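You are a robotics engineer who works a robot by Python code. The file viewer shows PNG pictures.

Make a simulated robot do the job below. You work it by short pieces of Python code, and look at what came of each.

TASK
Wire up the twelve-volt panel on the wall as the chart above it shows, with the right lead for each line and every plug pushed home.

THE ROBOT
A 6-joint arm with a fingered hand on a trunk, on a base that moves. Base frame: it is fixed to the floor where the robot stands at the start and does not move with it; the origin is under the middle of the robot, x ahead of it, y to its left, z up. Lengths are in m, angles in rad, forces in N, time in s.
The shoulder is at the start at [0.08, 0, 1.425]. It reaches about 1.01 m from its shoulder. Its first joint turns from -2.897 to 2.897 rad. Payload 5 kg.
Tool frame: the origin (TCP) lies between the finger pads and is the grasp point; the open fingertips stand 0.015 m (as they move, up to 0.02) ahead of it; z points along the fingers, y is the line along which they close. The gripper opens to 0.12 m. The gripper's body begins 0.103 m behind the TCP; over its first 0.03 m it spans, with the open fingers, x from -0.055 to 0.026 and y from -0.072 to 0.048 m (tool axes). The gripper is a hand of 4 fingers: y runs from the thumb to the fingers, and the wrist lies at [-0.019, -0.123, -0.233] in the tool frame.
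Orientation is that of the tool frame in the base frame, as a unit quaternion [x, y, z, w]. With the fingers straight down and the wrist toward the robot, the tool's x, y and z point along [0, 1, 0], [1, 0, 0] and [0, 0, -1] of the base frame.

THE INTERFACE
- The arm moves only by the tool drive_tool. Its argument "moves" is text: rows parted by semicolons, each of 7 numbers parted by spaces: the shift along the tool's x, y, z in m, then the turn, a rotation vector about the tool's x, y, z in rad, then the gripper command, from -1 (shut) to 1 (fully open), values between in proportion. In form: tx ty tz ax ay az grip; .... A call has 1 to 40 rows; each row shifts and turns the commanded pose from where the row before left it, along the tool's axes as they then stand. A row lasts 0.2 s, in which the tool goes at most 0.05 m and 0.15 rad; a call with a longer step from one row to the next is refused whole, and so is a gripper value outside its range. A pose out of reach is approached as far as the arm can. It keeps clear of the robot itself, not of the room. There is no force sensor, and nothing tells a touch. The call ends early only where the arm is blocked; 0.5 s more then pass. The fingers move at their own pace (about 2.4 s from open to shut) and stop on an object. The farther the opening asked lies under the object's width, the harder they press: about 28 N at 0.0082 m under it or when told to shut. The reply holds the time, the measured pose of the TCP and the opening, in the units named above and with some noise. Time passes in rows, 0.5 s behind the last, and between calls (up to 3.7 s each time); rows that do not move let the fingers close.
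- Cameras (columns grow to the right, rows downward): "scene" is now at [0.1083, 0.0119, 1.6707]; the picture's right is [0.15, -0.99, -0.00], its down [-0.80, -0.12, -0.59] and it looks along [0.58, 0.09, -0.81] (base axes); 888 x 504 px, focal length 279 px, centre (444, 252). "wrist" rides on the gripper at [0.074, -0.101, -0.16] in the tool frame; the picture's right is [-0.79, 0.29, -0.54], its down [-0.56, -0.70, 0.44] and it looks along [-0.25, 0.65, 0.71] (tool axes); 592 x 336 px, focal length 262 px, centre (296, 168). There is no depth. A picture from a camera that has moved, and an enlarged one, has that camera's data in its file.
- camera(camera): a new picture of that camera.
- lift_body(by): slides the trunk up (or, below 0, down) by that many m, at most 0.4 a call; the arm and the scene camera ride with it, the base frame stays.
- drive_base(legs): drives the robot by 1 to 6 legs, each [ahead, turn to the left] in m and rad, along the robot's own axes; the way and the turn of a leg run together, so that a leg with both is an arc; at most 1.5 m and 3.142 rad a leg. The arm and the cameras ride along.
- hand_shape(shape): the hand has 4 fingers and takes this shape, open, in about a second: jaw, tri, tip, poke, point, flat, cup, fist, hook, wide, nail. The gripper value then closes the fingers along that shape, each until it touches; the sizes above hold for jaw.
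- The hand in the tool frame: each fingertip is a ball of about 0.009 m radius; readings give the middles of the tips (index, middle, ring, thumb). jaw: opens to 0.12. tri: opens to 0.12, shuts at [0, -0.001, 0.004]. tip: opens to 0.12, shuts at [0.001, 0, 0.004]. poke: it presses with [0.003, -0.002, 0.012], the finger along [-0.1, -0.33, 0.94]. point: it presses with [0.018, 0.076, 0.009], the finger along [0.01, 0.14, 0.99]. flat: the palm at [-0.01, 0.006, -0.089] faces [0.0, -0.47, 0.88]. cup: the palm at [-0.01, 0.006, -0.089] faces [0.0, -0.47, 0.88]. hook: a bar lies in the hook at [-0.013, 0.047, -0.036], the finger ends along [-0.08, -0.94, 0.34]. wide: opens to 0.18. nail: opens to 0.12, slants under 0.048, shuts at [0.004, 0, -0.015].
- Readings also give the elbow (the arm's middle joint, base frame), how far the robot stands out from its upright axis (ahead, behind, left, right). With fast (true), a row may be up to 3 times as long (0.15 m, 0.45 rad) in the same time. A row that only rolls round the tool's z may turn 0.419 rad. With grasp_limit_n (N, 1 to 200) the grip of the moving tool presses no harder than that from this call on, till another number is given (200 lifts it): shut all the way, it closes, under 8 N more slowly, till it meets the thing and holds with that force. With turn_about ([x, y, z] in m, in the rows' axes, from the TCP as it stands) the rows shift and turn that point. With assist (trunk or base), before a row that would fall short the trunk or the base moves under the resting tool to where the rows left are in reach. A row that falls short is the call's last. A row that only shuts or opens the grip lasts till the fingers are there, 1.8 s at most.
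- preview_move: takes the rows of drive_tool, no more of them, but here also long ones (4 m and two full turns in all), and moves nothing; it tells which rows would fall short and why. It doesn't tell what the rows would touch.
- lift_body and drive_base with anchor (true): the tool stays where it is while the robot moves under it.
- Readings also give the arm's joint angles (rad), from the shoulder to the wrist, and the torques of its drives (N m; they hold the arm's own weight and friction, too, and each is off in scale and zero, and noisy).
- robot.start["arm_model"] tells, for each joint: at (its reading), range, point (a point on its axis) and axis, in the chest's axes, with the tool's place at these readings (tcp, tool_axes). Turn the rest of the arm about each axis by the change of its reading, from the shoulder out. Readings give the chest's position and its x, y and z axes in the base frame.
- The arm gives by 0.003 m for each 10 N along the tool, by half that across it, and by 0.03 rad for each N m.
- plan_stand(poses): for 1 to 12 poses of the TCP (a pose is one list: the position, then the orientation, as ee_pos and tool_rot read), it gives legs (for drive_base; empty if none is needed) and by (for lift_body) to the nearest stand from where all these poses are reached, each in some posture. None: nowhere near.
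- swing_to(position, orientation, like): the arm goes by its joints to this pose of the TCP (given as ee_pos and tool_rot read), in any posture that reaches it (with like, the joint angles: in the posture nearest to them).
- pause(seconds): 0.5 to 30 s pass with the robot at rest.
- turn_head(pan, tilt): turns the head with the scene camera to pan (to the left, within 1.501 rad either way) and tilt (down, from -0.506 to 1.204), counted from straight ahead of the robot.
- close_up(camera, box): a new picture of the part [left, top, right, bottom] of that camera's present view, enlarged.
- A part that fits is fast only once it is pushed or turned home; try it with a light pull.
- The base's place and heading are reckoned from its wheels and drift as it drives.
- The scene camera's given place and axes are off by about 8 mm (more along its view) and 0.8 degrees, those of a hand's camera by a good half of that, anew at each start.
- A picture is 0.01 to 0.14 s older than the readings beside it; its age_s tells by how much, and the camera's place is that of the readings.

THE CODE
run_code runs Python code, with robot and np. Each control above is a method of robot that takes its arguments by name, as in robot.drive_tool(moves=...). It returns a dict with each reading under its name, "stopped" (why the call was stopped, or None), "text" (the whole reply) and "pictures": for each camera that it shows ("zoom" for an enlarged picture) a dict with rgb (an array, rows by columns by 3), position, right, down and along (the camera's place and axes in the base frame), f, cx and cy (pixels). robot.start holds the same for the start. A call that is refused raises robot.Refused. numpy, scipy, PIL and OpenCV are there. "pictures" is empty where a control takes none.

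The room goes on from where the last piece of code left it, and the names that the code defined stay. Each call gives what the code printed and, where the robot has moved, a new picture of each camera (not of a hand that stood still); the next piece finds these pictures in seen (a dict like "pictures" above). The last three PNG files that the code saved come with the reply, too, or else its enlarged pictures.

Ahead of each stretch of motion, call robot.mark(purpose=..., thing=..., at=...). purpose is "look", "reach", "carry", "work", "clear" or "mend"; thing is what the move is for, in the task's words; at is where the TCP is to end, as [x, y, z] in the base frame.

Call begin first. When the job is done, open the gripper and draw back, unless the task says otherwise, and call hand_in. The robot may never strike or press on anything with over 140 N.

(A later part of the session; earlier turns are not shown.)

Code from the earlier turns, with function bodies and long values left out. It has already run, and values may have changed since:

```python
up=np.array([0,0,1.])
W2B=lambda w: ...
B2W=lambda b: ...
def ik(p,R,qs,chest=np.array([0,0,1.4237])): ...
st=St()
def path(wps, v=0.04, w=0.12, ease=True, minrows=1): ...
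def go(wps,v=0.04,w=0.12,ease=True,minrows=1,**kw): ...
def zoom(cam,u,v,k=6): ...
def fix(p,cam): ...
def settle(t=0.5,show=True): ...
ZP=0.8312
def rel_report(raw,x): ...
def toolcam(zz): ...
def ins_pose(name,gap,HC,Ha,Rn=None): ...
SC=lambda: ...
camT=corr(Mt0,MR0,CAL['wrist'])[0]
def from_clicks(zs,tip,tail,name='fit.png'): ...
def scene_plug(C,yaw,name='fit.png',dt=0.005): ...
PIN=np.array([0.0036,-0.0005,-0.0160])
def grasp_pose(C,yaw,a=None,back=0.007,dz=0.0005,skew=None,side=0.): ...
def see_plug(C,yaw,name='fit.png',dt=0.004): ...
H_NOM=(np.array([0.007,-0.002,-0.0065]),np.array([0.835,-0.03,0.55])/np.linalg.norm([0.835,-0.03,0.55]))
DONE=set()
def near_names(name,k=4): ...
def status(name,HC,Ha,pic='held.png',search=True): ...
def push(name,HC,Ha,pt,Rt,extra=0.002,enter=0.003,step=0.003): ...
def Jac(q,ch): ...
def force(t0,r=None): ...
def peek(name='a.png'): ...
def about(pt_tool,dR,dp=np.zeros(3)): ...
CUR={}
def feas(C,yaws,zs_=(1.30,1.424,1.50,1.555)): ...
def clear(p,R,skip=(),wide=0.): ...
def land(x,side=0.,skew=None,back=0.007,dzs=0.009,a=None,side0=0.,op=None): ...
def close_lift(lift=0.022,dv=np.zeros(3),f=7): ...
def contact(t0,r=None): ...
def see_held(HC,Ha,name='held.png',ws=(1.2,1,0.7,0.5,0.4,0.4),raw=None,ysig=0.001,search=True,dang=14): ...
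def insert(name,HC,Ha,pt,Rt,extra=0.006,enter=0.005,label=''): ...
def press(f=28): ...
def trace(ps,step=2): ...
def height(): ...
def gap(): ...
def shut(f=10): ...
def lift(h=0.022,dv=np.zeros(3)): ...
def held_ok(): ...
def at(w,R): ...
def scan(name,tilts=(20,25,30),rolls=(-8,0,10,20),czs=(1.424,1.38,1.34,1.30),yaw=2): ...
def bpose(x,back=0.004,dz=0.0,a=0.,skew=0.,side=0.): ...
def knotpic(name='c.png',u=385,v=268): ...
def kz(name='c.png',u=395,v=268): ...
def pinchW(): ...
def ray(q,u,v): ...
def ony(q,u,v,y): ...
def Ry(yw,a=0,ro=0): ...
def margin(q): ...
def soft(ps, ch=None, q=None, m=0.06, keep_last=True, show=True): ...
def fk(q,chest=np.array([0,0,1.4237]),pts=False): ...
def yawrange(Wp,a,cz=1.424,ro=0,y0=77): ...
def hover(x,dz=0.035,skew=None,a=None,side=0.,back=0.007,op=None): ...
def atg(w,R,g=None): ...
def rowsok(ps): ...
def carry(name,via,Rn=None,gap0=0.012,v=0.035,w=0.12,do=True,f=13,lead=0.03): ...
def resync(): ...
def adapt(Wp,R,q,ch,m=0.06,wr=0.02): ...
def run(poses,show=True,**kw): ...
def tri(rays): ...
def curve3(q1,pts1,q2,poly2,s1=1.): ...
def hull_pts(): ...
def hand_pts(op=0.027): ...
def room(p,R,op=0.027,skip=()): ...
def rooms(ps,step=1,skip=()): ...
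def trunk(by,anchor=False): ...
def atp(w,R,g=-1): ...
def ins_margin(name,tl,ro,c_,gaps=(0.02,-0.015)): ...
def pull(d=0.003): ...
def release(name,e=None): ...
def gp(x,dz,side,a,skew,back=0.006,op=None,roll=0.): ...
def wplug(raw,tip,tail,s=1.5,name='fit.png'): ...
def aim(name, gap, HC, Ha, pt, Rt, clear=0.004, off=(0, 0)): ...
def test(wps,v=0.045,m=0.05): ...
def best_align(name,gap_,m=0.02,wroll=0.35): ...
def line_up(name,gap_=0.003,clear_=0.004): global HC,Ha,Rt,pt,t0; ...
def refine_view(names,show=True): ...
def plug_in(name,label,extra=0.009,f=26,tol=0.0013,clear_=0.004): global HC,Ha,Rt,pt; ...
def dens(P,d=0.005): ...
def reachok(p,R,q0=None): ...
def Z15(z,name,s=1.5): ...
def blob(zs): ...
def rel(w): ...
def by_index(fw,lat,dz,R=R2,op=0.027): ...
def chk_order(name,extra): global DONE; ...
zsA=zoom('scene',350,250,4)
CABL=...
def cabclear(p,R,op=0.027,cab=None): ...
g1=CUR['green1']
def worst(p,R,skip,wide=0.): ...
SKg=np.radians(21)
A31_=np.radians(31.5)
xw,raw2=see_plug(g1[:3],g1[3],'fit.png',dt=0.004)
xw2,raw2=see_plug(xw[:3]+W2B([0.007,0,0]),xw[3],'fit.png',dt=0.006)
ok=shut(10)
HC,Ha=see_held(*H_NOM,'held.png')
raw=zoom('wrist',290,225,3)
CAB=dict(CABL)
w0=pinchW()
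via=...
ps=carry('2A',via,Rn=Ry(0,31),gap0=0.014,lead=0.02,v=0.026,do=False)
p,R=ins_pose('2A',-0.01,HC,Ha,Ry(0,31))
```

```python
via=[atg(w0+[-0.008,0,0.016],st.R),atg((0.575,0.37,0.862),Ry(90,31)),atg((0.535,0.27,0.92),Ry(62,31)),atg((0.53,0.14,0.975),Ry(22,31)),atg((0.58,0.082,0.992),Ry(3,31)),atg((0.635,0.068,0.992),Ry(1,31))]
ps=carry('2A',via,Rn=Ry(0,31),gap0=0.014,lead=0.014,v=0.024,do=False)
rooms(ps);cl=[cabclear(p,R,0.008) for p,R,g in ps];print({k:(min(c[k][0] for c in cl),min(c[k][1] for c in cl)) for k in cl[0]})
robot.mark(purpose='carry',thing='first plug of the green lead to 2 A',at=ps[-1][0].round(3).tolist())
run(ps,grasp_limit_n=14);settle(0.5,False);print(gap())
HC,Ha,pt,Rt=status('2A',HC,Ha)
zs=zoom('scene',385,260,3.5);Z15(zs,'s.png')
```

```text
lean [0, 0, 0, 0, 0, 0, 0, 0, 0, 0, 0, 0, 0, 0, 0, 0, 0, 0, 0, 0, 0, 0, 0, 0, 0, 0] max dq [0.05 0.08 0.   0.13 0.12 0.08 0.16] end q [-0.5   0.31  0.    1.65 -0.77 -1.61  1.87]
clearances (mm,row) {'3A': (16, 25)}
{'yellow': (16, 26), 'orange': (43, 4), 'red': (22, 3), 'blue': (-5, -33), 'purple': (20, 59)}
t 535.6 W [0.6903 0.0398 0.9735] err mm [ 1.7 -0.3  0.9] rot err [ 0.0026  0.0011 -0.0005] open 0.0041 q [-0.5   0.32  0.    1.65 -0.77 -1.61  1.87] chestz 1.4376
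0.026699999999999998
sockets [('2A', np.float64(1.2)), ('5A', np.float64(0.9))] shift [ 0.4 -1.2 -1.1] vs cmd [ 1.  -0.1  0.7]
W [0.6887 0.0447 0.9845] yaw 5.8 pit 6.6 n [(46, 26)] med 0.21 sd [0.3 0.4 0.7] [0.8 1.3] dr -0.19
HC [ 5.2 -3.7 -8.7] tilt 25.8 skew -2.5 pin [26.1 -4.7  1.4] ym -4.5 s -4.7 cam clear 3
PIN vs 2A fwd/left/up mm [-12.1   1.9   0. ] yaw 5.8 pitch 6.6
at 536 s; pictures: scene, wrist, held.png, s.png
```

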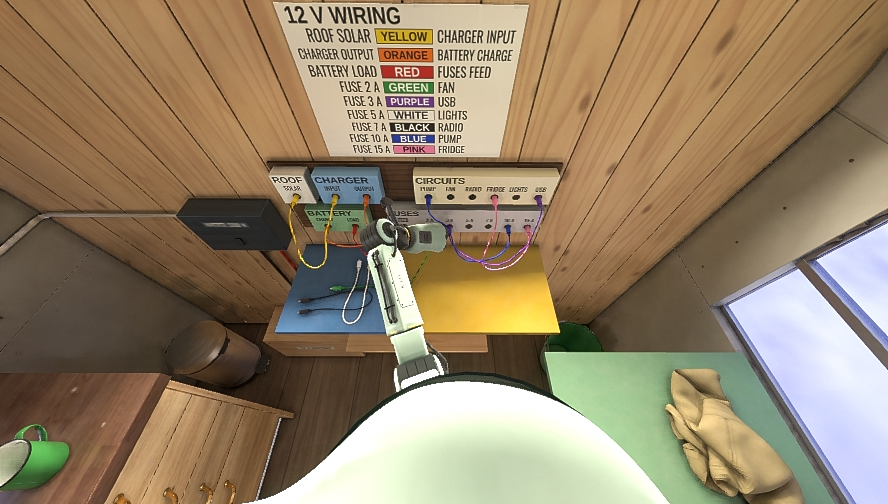

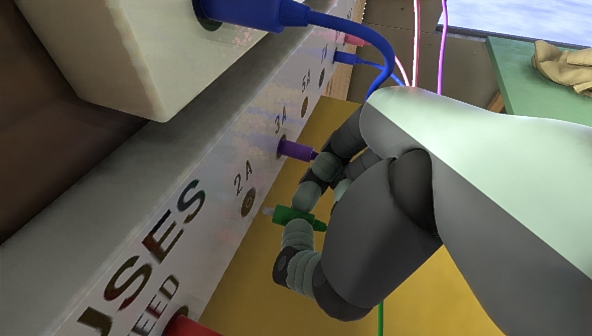

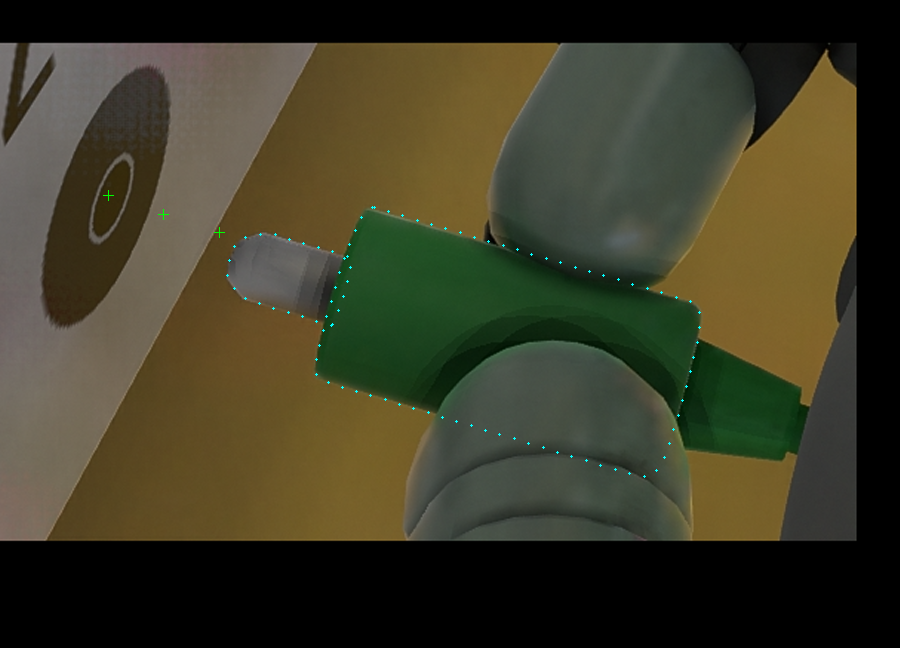

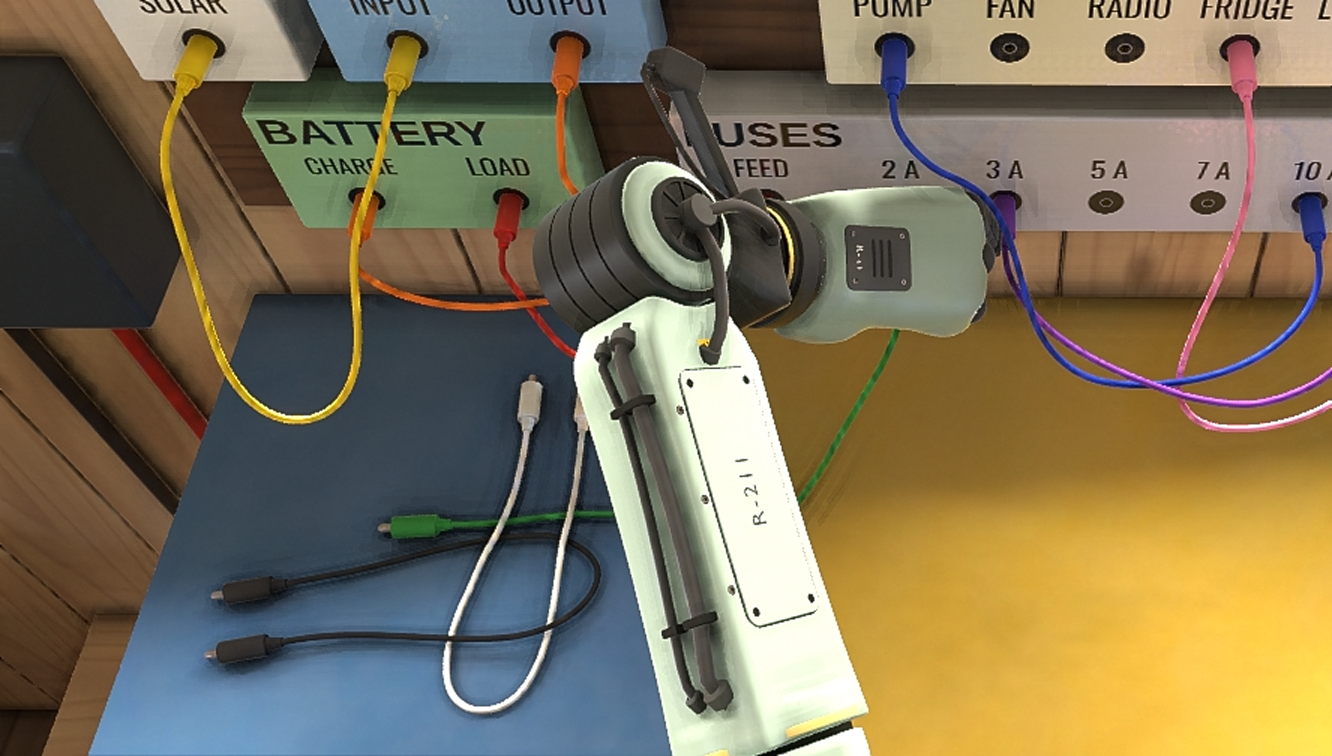

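```python
ok=plug_in('2A','green');print(ok)
```

```text
left over misalignment 2.1 deg
sockets [('2A', np.float64(0.8)), ('5A', np.float64(-1.1))] shift [-0.1 -0.6  0.1] vs cmd [ 1.3  0.7 -0.2]
W [0.6983 0.0449 0.9838] yaw 1.1 pit 1.4 n [(45, 26)] med 0.22 sd [0.2 0.4 0.7] [0.8 1.3] dr -0.18
HC [ 5.  -3.5 -8.4] tilt 26.1 skew -2.3 pin [25.9 -4.4  1.9] ym -4.5 s -4.7 cam clear 4
PIN vs 2A fwd/left/up mm [-2.6  0.7 -1.5] yaw 1.1 pitch 1.4
left over misalignment 1.7 deg
sockets [('2A', np.float64(1.1)), ('5A', np.float64(-1.0))] shift [-0.1 -0.6  0.1] vs cmd [ 1.2  1.  -1.3]
W [0.6978 0.0446 0.9842] yaw 1.0 pit 1.4 n [(45, 26)] med 0.22 sd [0.2 0.4 0.7] [0.8 1.3] dr -0.18
HC [ 5.  -3.5 -8.4] tilt 26.1 skew -2.3 pin [25.9 -4.4  1.9] ym -4.5 s -4.7 cam clear 5
PIN vs 2A fwd/left/up mm [-3.1  0.3 -1.1] yaw 1.0 pitch 1.4
entered [4.  0.6 0.4] [1.6 0.5 0.4]
W [0.7046 0.0431 0.9861] yaw 1.9 pit -2.6 n [(48, 16)] med 0.28 sd [0.2 0.4 0.8] [1.2 1.9] dr -0.20
HC [ 3.8 -3.4 -8.2] tilt 30.1 skew -3.2 pin [23.9 -4.7  3.4] ym -3.4 s -4.2 cam clear 13
pin now [ 3.7 -0.8 -0.9] angle 3.2
pressed [11.9  2.4  4.2] [-5.1  0.8 -0.3] [0.0049, 0.0097, -0.013] [0.0001, -0.0144, -0.0168]
True
at 541 s; pictures: scene, wrist, held.png, b.png, a.png
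```

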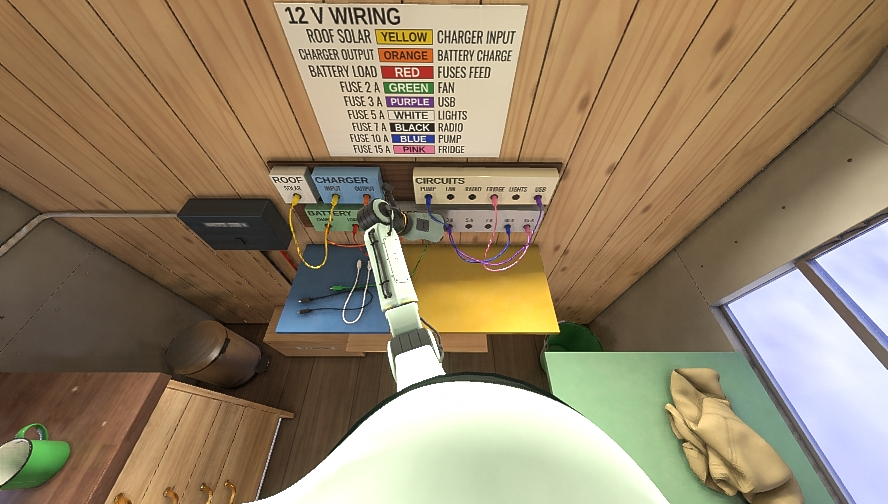

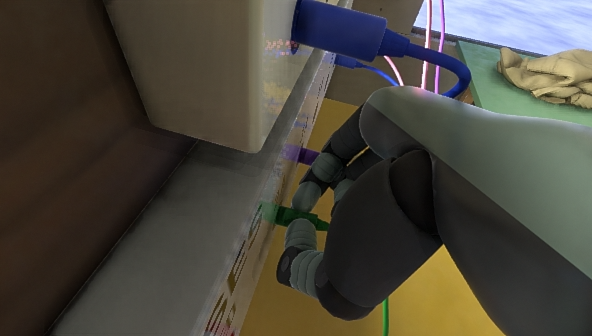

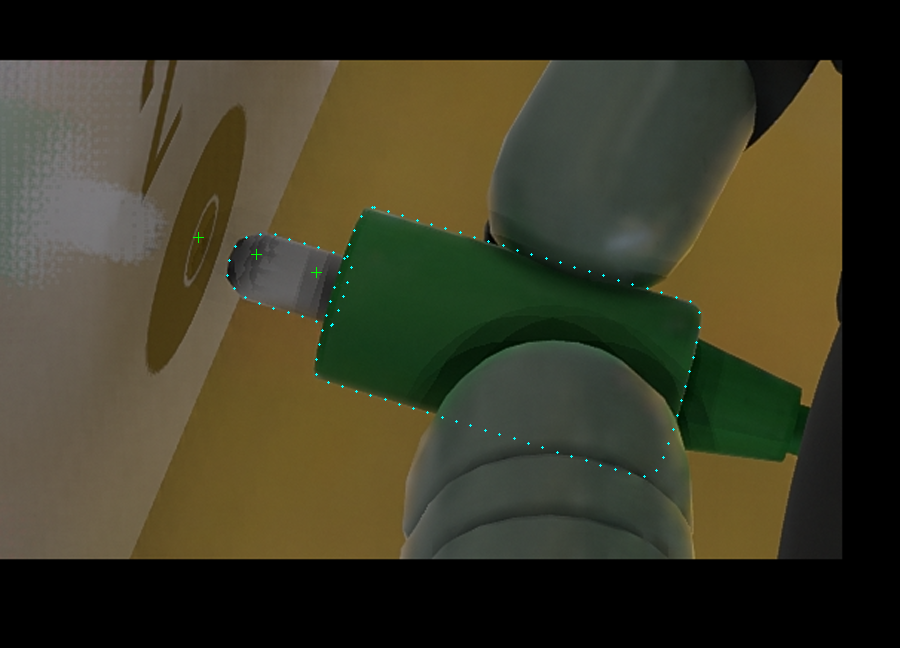

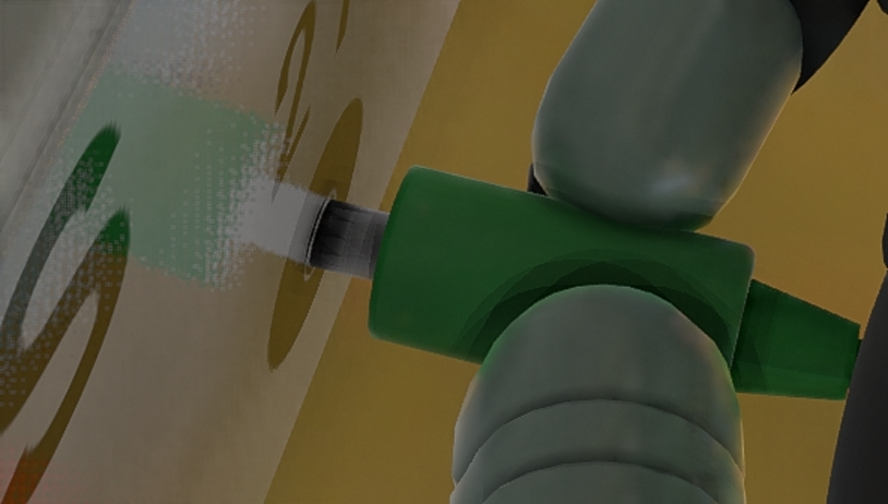

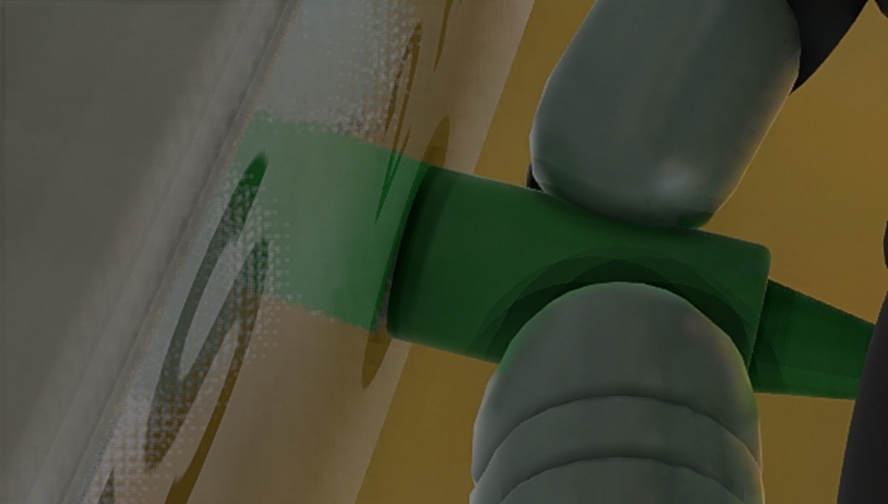

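```python
print(st.r['fingertips'][0],st.r['fingertips'][3]);pull(0.004);print(st.r['fingertips'][0],st.r['fingertips'][3])
```

```text
[0.0049, 0.0097, -0.013] [0.0001, -0.0144, -0.0168]
pull [-3.   1.   4.1] [ 5.4  1.  -0.1]
[0.0049, 0.0097, -0.013] [0.001, -0.0158, -0.0158]
at 542 s; pictures: scene, wrist, b.png
```

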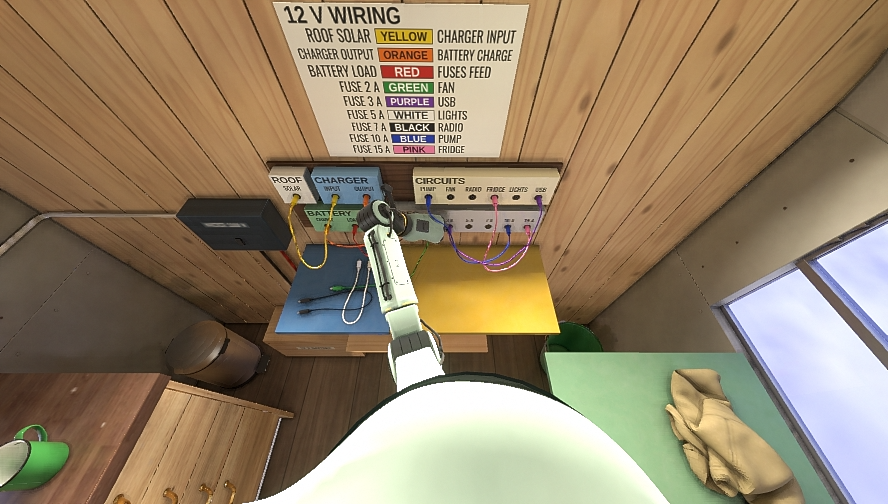

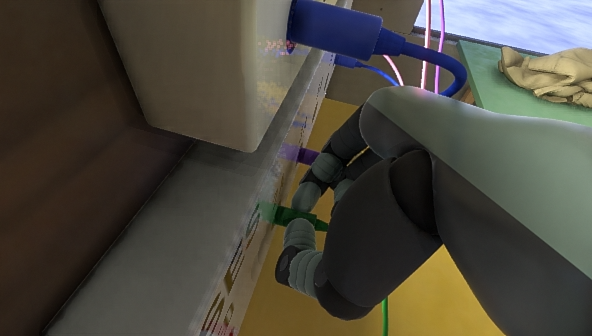

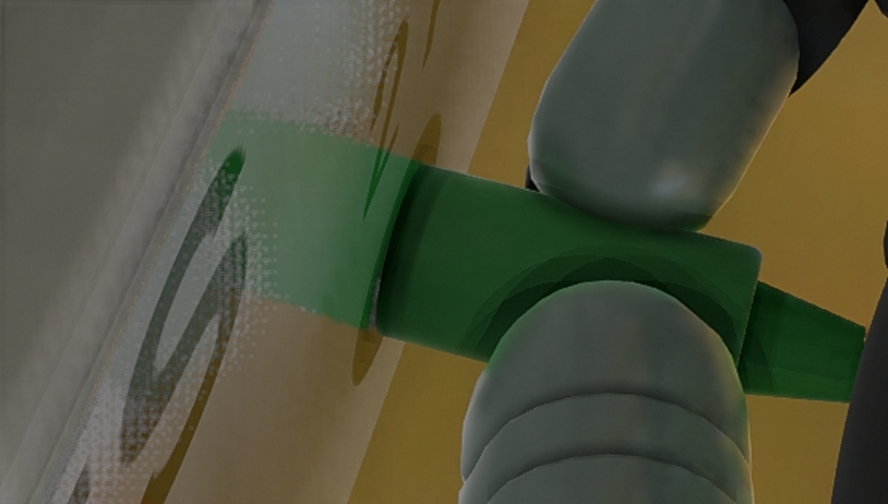

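```python
DONE.add('2A');release('2A')
w0=pinchW()
ps=path([atg(w0+[-0.024,0.002,0.02],st.R),atg(w0+[-0.08,0.015,0.035],Ry(2,31)),atg(w0+[-0.16,0.03,0.035],Ry(6,32))],v=0.025)
rooms(ps,skip=('2A',));robot.mark(purpose='clear',thing='plug in 2 A',at=ps[-1][0].round(3).tolist());run(ps);settle(0.5,False)
qT=toolcam(dict(f=261.6,cx=296.,cy=168.));Rh=gp(g1,0.019,-0.002,A31_,SKg,back=0.003)[1];ph=W2B([0.6335,0.3945,0.831])
qh=dict(qT);qh['position']=ph+Rh@qT['position']
for k in('right','down','along'): qh[k]=Rh@qT[k]
qsA=fix(zsA,'scene')
poly=np.array([(322,115),(303,185),(312,240),(325,280),(345,360),(375,430),(410,472),(450,486),(490,477),(518,435),(523,370),(520,300),(530,240),(548,190)])/1.5
print(curve3(qh,[(110,3),(140,48),(200,95),(260,113),(310,117),(370,103),(420,80),(470,50),(522,3)],qsA,poly))
zs=zoom('scene',385,265,3.5);Z15(zs,'s.png')
```

```text
clearances (mm,row) {'fuses': (12, 0), 'charger': (25, 0), 'FEED': (24, 0), '3A': (15, 0)}
t 545.9 W [0.5572 0.072  1.0137] err mm [2.5 1.7 0.7] rot err [ 0.0005 -0.0033 -0.0039] open 0.0276 q [-0.69  0.1   0.    2.09 -0.86 -1.86  1.8 ] chestz 1.4378
[[0.572 0.405 0.988 0.   ]
 [0.577 0.41  0.977 0.   ]
 [0.564 0.38  0.982 0.   ]
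 [0.568 0.374 0.979 0.   ]
 [0.569 0.366 0.981 0.   ]
 [0.562 0.358 0.991 0.003]
 [0.559 0.355 0.996 0.003]
 [0.557 0.354 0.999 0.003]
 [0.556 0.353 1.001 0.003]]
at 546 s; pictures: scene, wrist, s.png
```

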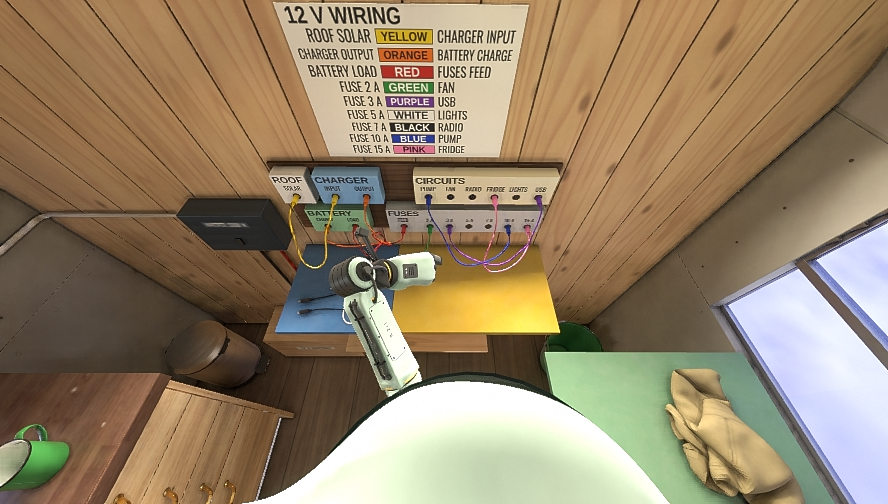

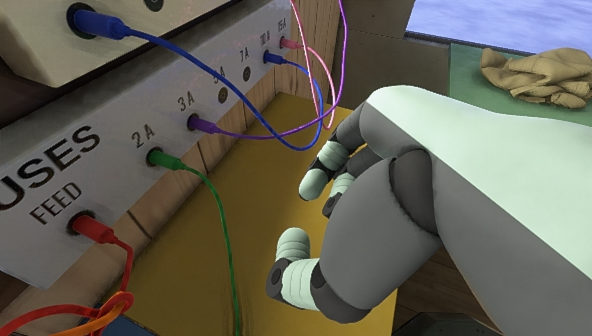

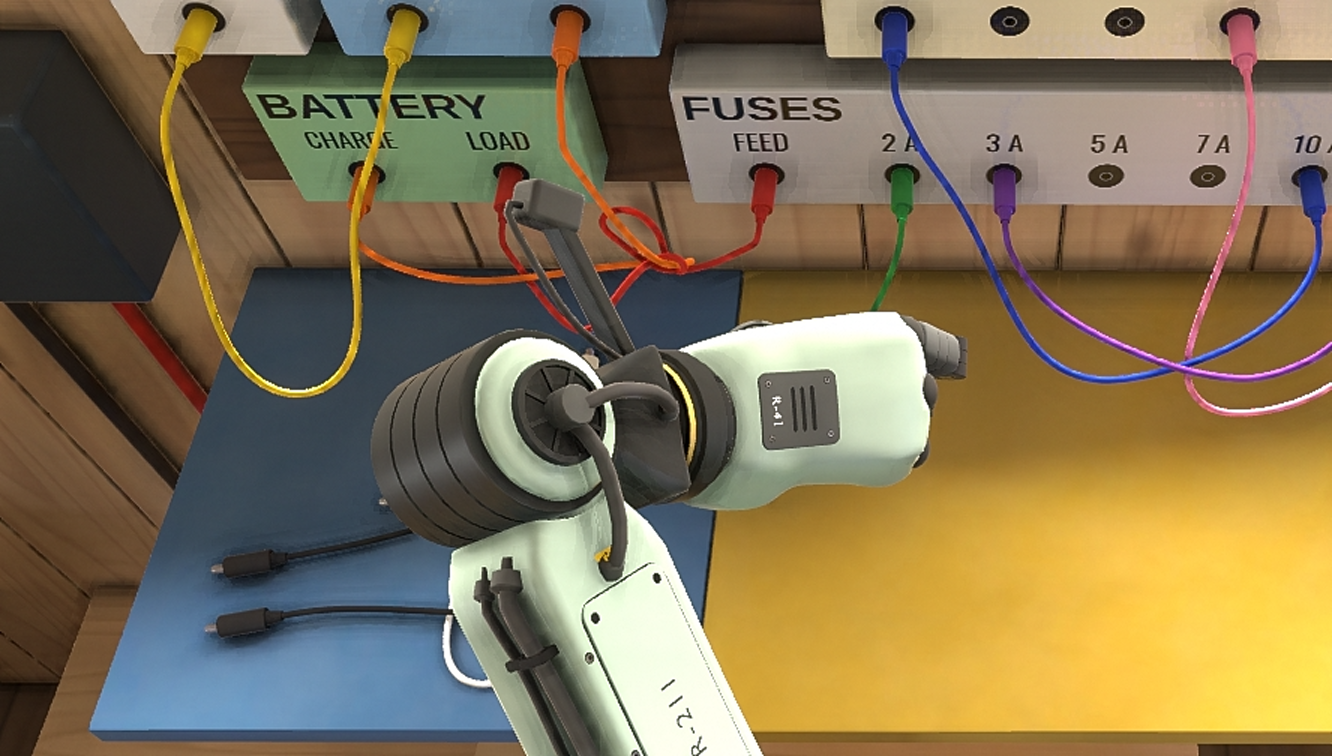

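```python
CABL['yellow']=dens([(0.686,0.426,1.116),(0.64,0.43,1.10),(0.60,0.428,1.05),(0.578,0.412,0.995),(0.568,0.375,0.98),(0.572,0.355,0.997),(0.594,0.336,1.037),(0.63,0.32,1.09),(0.686,0.314,1.116)])
w1=CUR['white1'];CUR['green2']=np.r_[W2B([0.583,0.385,ZP]),np.radians(88),0,0]
c_=np.array(st.r['chest position']);qn=np.array(st.r['joint angles'])
for sk in (10,15,21):
  for tl in (31,34):
    for side in (0.004,0.014):
        for dz in np.arange(0.003,0.02,0.0005):
            p,R,g=gp(w1,dz,side,np.radians(tl),np.radians(sk),back=0.003)
            if worst(p,R,('white1',))>=0: break
        p,R,g=gp(w1,dz,side,np.radians(tl),np.radians(sk),back=0.003);q_,e=ik(p,R,qn,c_)
        print(sk,tl,side,'dz %.1f'%(dz*1000),cabclear(p,R,cab=CABL),room(p,R),q_.round(2),'cam',B2W(p+R@camT).round(3))
```

```text
10 31 0.004 dz 7.0 {'yellow': (6, 6), 'orange': (37, 20), 'red': (72, 17)} {} [-0.91  0.7   0.    0.55 -0.85 -1.32  2.56] cam [0.636 0.403 0.992]
10 31 0.014 dz 3.0 {'yellow': (7, 3), 'orange': (44, 22), 'red': (76, 24)} {} [-0.92  0.78  0.    0.39 -0.87 -1.27  2.64] cam [0.636 0.413 0.988]
10 34 0.004 dz 7.5 {'yellow': (7, 5), 'orange': (42, 26), 'red': (73, 19)} {} [-0.92  0.67  0.    0.58 -0.88 -1.31  2.6 ] cam [0.628 0.402 0.992]
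10 34 0.014 dz 3.0 {'yellow': (6, 3), 'orange': (48, 28), 'red': (77, 25)} {} [-0.93  0.74  0.    0.44 -0.9  -1.27  2.67] cam [0.628 0.412 0.987]
15 31 0.004 dz 7.0 {'yellow': (9, 7), 'orange': (40, 18), 'red': (74, 15)} {} [-0.9   0.62  0.    0.7  -0.85 -1.3   2.44] cam [0.628 0.4   0.992]
15 31 0.014 dz 3.0 {'yellow': (6, 5), 'orange': (47, 20), 'red': (77, 23)} {} [-0.91  0.66  0.    0.61 -0.86 -1.27  2.49] cam [0.628 0.41  0.988]
15 34 0.004 dz 8.0 {'yellow': (3, 6), 'orange': (45, 23), 'red': (73, 16)} {} [-0.91  0.59  0.    0.73 -0.88 -1.28  2.48] cam [0.621 0.397 0.992]
15 34 0.014 dz 3.0 {'yellow': (0, 5), 'orange': (50, 25), 'red': (78, 24)} {} [-0.92  0.64  0.    0.64 -0.89 -1.26  2.53] cam [0.62  0.407 0.987]
21 31 0.004 dz 8.0 {'yellow': (7, 8), 'orange': (44, 15), 'red': (74, 13)} {} [-0.89  0.55  0.    0.84 -0.83 -1.25  2.31] cam [0.619 0.395 0.993]
21 31 0.014 dz 3.0 {'yellow': (0, 7), 'orange': (50, 17), 'red': (79, 21)} {} [-0.9   0.58  0.    0.77 -0.84 -1.24  2.35] cam [0.619 0.405 0.988]
21 34 0.004 dz 9.5 {'yellow': (2, 6), 'orange': (49, 19), 'red': (74, 13)} {} [-0.89  0.52  0.    0.87 -0.86 -1.23  2.35] cam [0.612 0.392 0.994]
21 34 0.014 dz 3.5 {'yellow': (-6, 6), 'orange': (53, 22), 'red': (79, 22)} {} [-0.91  0.55  0.    0.79 -0.88 -1.21  2.4 ] cam [0.611 0.402 0.988]
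at 546 s; pictures: none, as the robot has not moved
```

```python
SKw=np.radians(11)
hp=gp(w1,0.02,0.003,A31_,SKw,back=0.004);wh=B2W(hp[0]+hp[1]@PIN);print(wh)
ps=soft(path([atg((0.52,0.17,0.96),Ry(12,32)),atg((0.53,0.275,0.875),Ry(14,31.5)),atg((0.605,0.29,0.853),hp[1]),hp],v=0.026))
rooms(ps)
for i,(p,R,g) in enumerate(ps): print(i,B2W(p+R@PIN).round(3),B2W(p+R@camT).round(3),{k:v for k,v in cabclear(p,R,cab=CABL).items() if min(v)<25},clear(p,R))
```

```text
[0.6714 0.3096 0.8481]
lean [0, 0, 0, 0, 0, 0, 0, 0, 0, 0, 0, 0, 0, 0, 0, 0, 0, 0, 0] max dq [0.05 0.07 0.   0.13 0.01 0.05 0.06] end q [-0.91  0.64  0.    0.7  -0.84 -1.36  2.48]
clearances (mm,row) {}
0 [0.546 0.078 1.024] [0.516 0.173 1.181] {} []
1 [0.539 0.093 1.014] [0.508 0.188 1.171] {} []
2 [0.532 0.112 1.001] [0.498 0.206 1.158] {} []
3 [0.526 0.131 0.988] [0.491 0.224 1.145] {} []
4 [0.522 0.149 0.975] [0.485 0.242 1.132] {} []
5 [0.52  0.168 0.962] [0.481 0.26  1.118] {} []
6 [0.52  0.188 0.947] [0.481 0.28  1.104] {} []
7 [0.521 0.21  0.93 ] [0.482 0.301 1.087] {} []
8 [0.523 0.231 0.914] [0.483 0.323 1.071] {} []
9 [0.525 0.251 0.898] [0.485 0.342 1.055] {} []
10 [0.527 0.266 0.884] [0.487 0.358 1.041] {} []
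11 [0.531 0.276 0.874] [0.49  0.367 1.031] {} []
12 [0.546 0.281 0.866] [0.506 0.372 1.023] {} []
13 [0.572 0.285 0.859] [0.532 0.376 1.016] {} []
14 [0.599 0.289 0.854] [0.56  0.38  1.011] {'yellow': (19, 30)} []
15 [0.622 0.294 0.851] [0.583 0.386 1.008] {'yellow': (8, 11), 'red': (56, 21)} []
16 [0.644 0.301 0.849] [0.605 0.393 1.006] {'yellow': (7, -8), 'red': (57, 14)} []
17 [0.662 0.307 0.848] [0.623 0.398 1.005] {'yellow': (10, -6), 'orange': (47, 21), 'red': (58, 11)} []
18 [0.671 0.31  0.848] [0.632 0.401 1.005] {'yellow': (12, -3), 'orange': (43, 15), 'red': (60, 10)} []
at 546 s; pictures: none, as the robot has not moved
```

```python
robot.mark(purpose='reach',thing='first plug of the white lead',at=gp(w1,0,0.014,A31_,SKw,back=0.004)[0].round(3).tolist())
run(ps);settle(0.5,False)
raw=zoom('wrist',290,205,3);Z15(raw,'w.png')
xw,raw2=see_plug(w1[:3],w1[3],'fit.png',dt=0.007);rel_report(raw2,xw)
zs=zoom('scene',345,260,4);Z15(zs,'s.png')
```

```text
t 550.6 W [0.6773 0.3108 0.832 ] err mm [ 0.6  0.5 -0.5] rot err [-0.0002  0.0035  0.001 ] open 0.0276 q [-0.91  0.66  0.    0.68 -0.84 -1.35  2.49] chestz 1.4378
W [0.6748 0.3063 0.8281] yaw 4.3 pit -0.0 n [(84, 24)] med 0.16 sd [0.1 0.1 0. ] [0.3 0.1] dr 0.01
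tip 0 fwd/left/up mm [  2.4 -18.7  19.1]
tip 3 fwd/left/up mm [-7.5 27.2 20.7]
at 551 s; pictures: scene, wrist, w.png, fit.png, s.png
```

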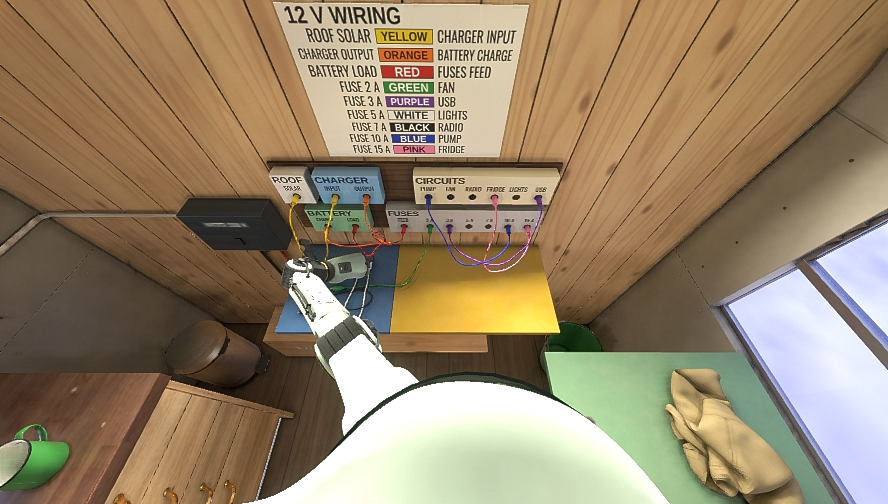

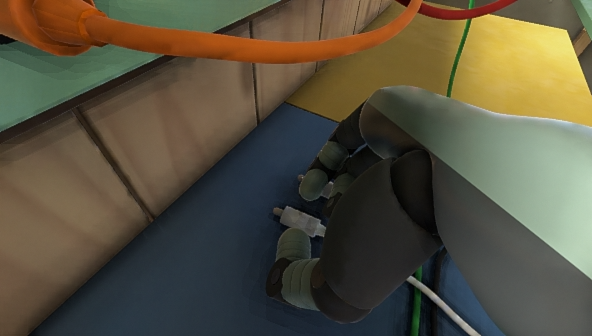

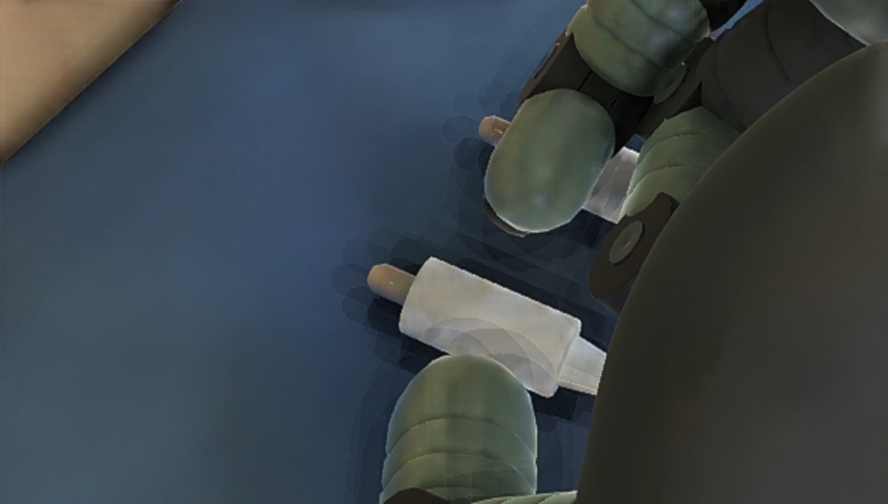

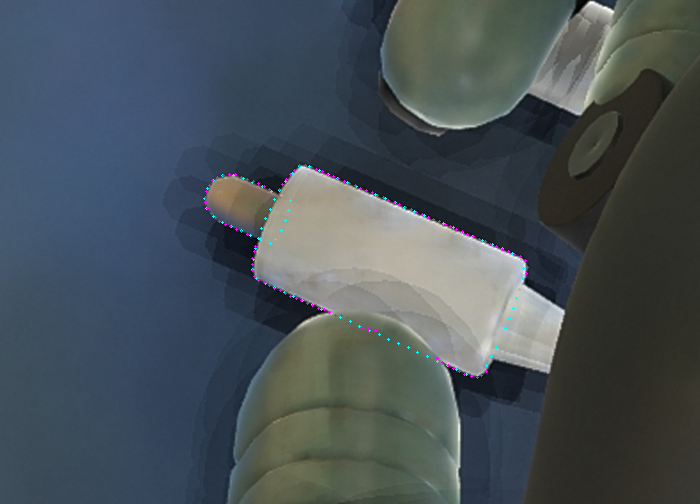

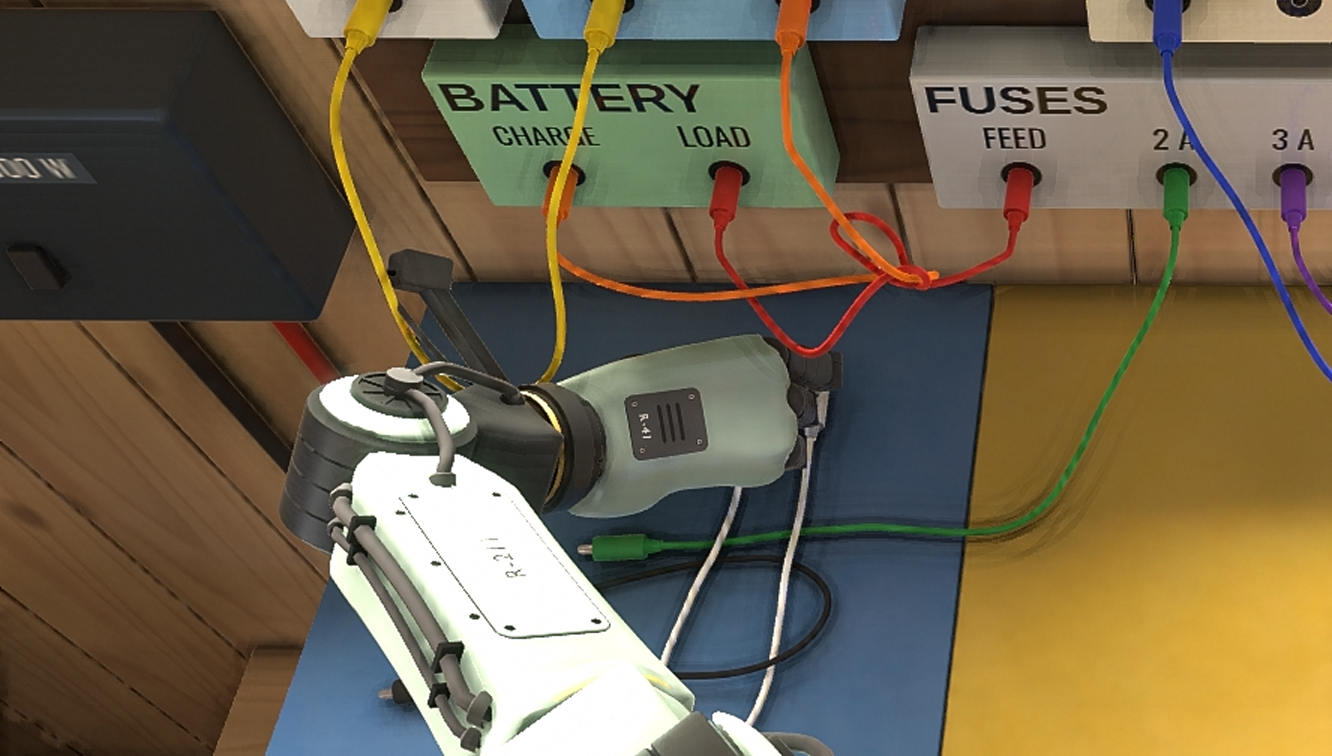

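```python
SKw=np.radians(9)
go([gp(xw,0.011,0.004,A31_,SKw,back=0.005),gp(xw,0.006,0.009,A31_,SKw,back=0.005),gp(xw,0.003,0.014,A31_,SKw,back=0.005),gp(xw,0.0,0.014,A31_,SKw,back=0.005)],v=0.005,ease=False)
h=height()
raw=zoom('wrist',290,205,3);Z15(raw,'w.png')
xw2,raw2=see_plug(xw[:3]+W2B([0,0.007,0]),xw[3],'fit.png',dt=0.006);rel_report(raw2,xw2)
```

```text
t 552.6 W [0.6737 0.3226 0.8145] err mm [-0.3  2.   2. ] rot err [-0.0033 -0.0016  0.0057] open 0.0268 q [-0.92  0.74  0.    0.46 -0.87 -1.27  2.6 ] chestz 1.4376
pinch height over plug axis 1.8 [-1.36, 23.83, -0.99, 8.63, -0.73, -0.52, -0.45]
W [0.6749 0.3157 0.8281] yaw 7.0 pit 0.0 n [(95, 23)] med 0.40 sd [0.1 0.1 0. ] [0.3 0.1] dr 0.04
tip 0 fwd/left/up mm [ -1.1 -15.2   1.2]
tip 3 fwd/left/up mm [-7.8 28.3  1.8]
at 553 s; pictures: scene, wrist, w.png, fit.png
```

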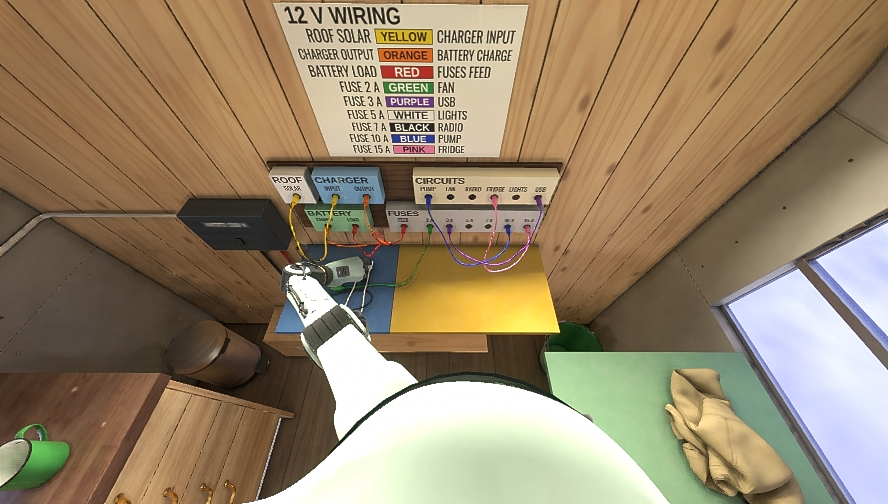

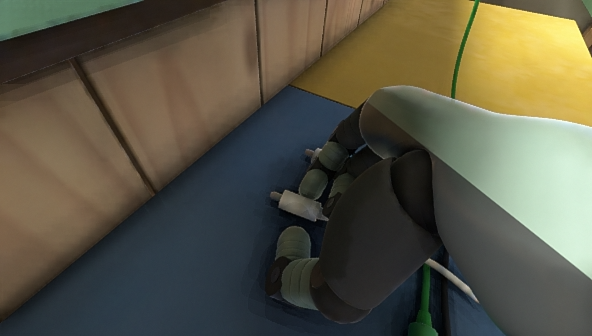

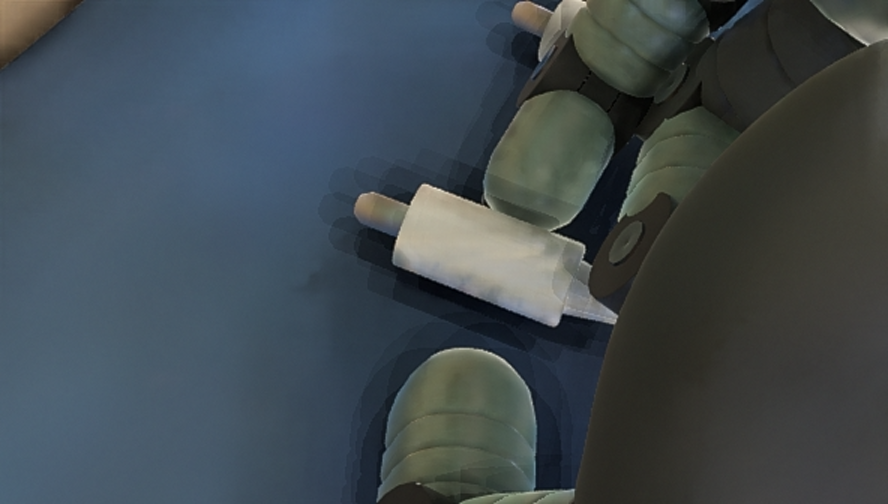

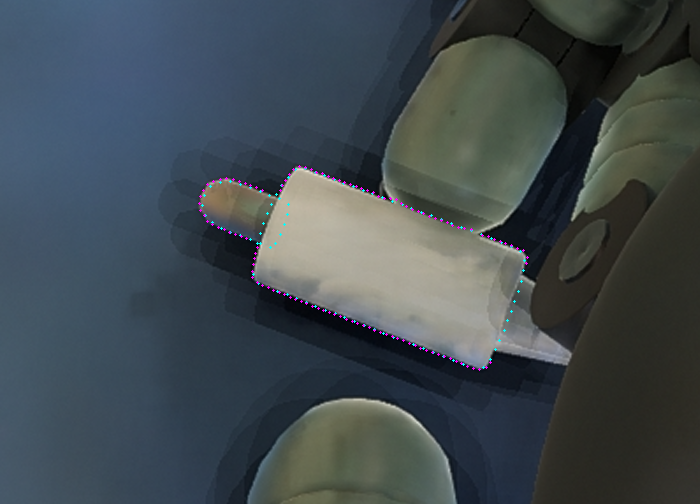

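```python
ok=shut(10);print(ok)
if gap()>0.029: run([(st.p+up*0.0005*j,st.R,-1.0) for j in(1,2,3)],show=False);print(gap())
HC,Ha=see_held(*H_NOM,'held.png');print('line z at pinch x %.1f'%((HC[2]-(HC[0]-0.0036)*Ha[2]/Ha[0])*1000))
zs=zoom('scene',345,260,4);Z15(zs,'s.png')
```

```text
shut 0.8 s, tips apart 34.7
tips apart 27.5
True
W [0.6724 0.3273 0.8299] yaw 19.9 pit 3.5 n [(47, 26)] med 0.25 sd [0.3 0.3 0.7] [0.8 1.2] dr -0.04
HC [  5.9  -4.9 -14.1] tilt 27.9 skew -6.3 pin [26.3 -7.4 -3.3] ym -4.4 s -3.4 cam clear 1
line z at pinch x -15.3
at 554 s; pictures: scene, wrist, held.png, s.png
```

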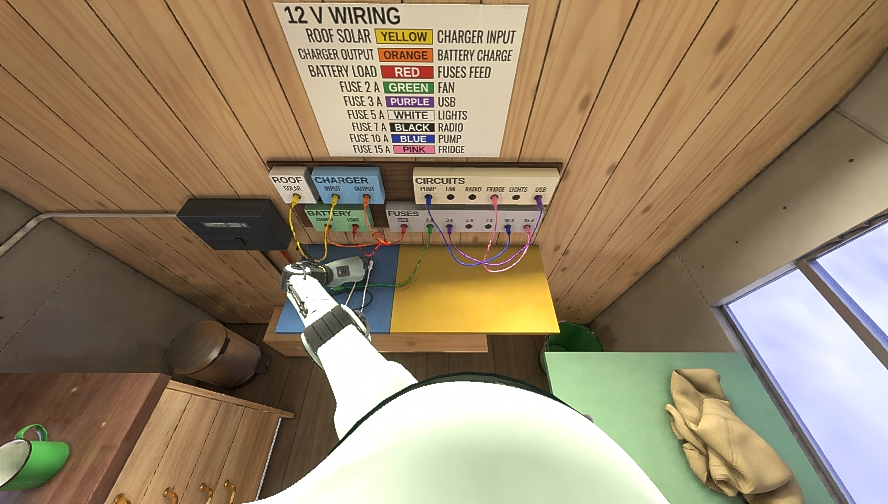

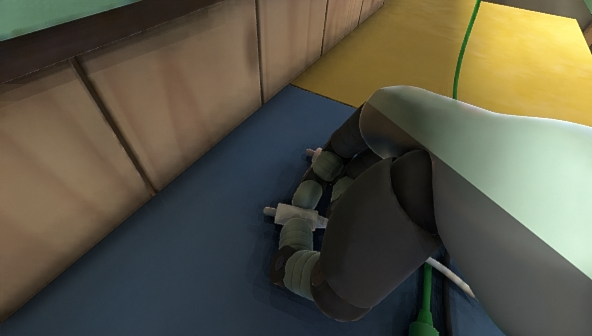

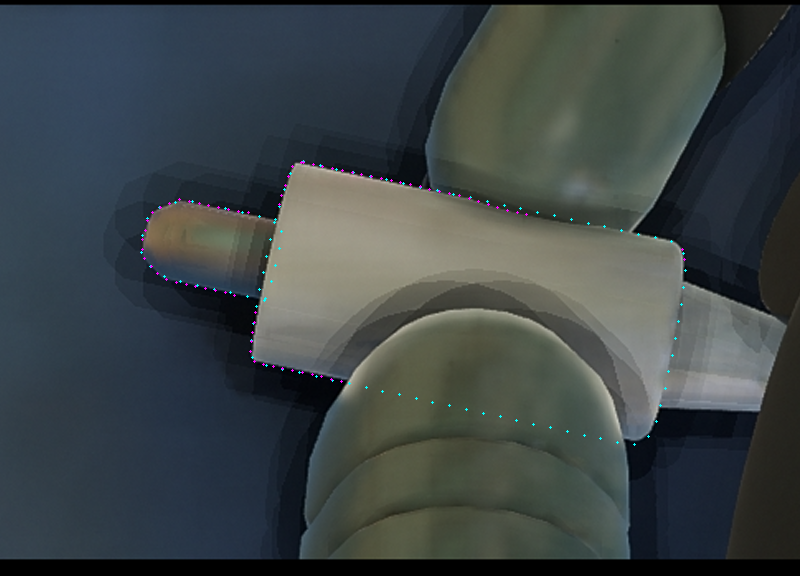

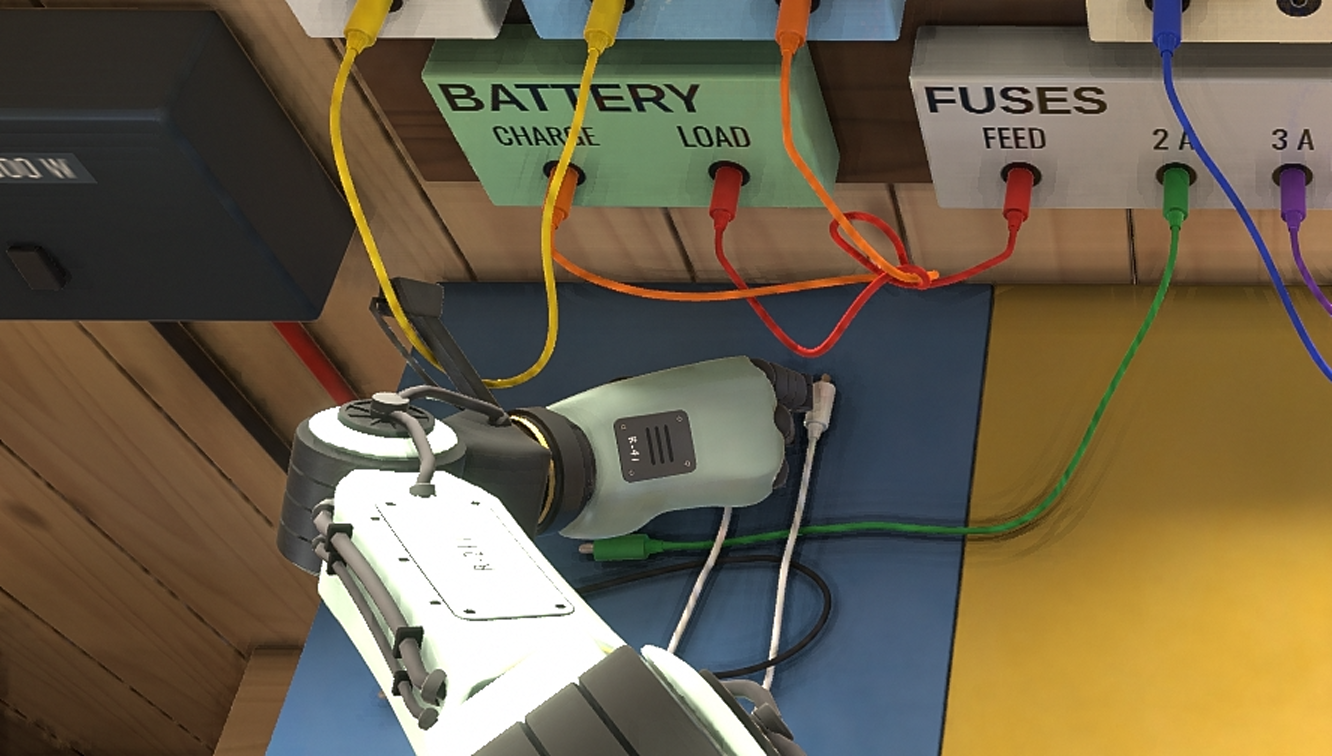

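```python
w0=pinchW();R0=st.R.copy();CUR.pop('white1',None)
ps=soft(path([atg(w0+[-0.001,-0.006,0.017],R0),atg((0.648,0.30,0.852),R0),atg((0.60,0.288,0.858),R0),atg((0.555,0.283,0.885),Ry(12,32)),atg((0.54,0.28,0.97),Ry(8,36)),atg((0.555,0.275,1.12),Ry(2,50))],v=0.02),keep_last=False)
assert rowsok(ps);rooms(ps)
for i,(p,R,g) in enumerate(ps): print(i,B2W(p+R@PIN).round(3),B2W(p+R@camT).round(3),{k:v for k,v in cabclear(p,R,0.008,cab=CABL).items() if min(v)<25})
robot.mark(purpose='carry',thing='white lead, lifted out of the pile',at=ps[-1][0].round(3).tolist())
run(ps,grasp_limit_n=14);settle(0.5,False);print(gap())
zs=zoom('scene',355,275,4);Z15(zs,'s.png')
raw=robot.camera(camera='wrist')['pictures']['wrist'];Z15(raw,'w.png',2)
```

```text
lean [0, 0, 0, 0, 0, 0, 0, 0, 0, 0, 0, 0, 0, 0, 0, 0, 0, 0, 0, 0, 0, 1, 1] max dq [0.02 0.08 0.   0.16 0.03 0.06 0.06] end q [-1.1   0.4   0.    1.78 -1.17 -1.95  2.18]
clearances (mm,row) {}
0 [0.669 0.318 0.838] [0.629 0.409 0.995] {'yellow': (4, -2), 'orange': (47, 21), 'red': (69, 20)}
1 [0.667 0.312 0.848] [0.627 0.404 1.005] {'yellow': (7, -6), 'orange': (48, 17), 'red': (59, 12)}
2 [0.651 0.301 0.851] [0.611 0.393 1.009] {'yellow': (11, -12), 'red': (55, 11)}
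3 [0.634 0.295 0.854] [0.595 0.387 1.011] {'yellow': (9, 0), 'red': (52, 13)}
4 [0.616 0.291 0.856] [0.577 0.382 1.013] {'yellow': (15, 15), 'red': (53, 20)}
5 [0.599 0.288 0.858] [0.56  0.379 1.015] {'yellow': (24, 28)}
6 [0.581 0.286 0.865] [0.542 0.377 1.022] {}
7 [0.564 0.284 0.875] [0.525 0.376 1.032] {}
8 [0.554 0.283 0.887] [0.515 0.375 1.043] {}
9 [0.549 0.282 0.901] [0.51  0.374 1.058] {}
10 [0.545 0.281 0.919] [0.505 0.374 1.075] {}
11 [0.542 0.281 0.938] [0.501 0.374 1.094] {}
12 [0.54  0.28  0.957] [0.498 0.373 1.113] {}
13 [0.54  0.28  0.976] [0.496 0.373 1.13 ] {}
14 [0.54  0.279 0.993] [0.492 0.373 1.147] {}
15 [0.54  0.279 1.011] [0.489 0.372 1.163] {}
16 [0.541 0.278 1.028] [0.487 0.372 1.18 ] {}
17 [0.542 0.277 1.046] [0.485 0.371 1.196] {}
18 [0.544 0.277 1.064] [0.484 0.371 1.212] {}
19 [0.546 0.276 1.081] [0.483 0.371 1.228] {}
20 [0.55  0.276 1.099] [0.482 0.371 1.244] {}
21 [0.553 0.275 1.113] [0.483 0.37  1.257] {}
22 [0.555 0.275 1.12 ] [0.484 0.37  1.263] {}
t 559.5 W [0.5667 0.2768 1.108 ] err mm [1.6 1.9 1. ] rot err [0.0011 0.0011 0.004 ] open 0.0061 q [-1.1   0.4   0.    1.78 -1.16 -1.94  2.18] chestz 1.438
0.026099999999999998
at 560 s; pictures: scene, wrist, s.png, w.png
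```

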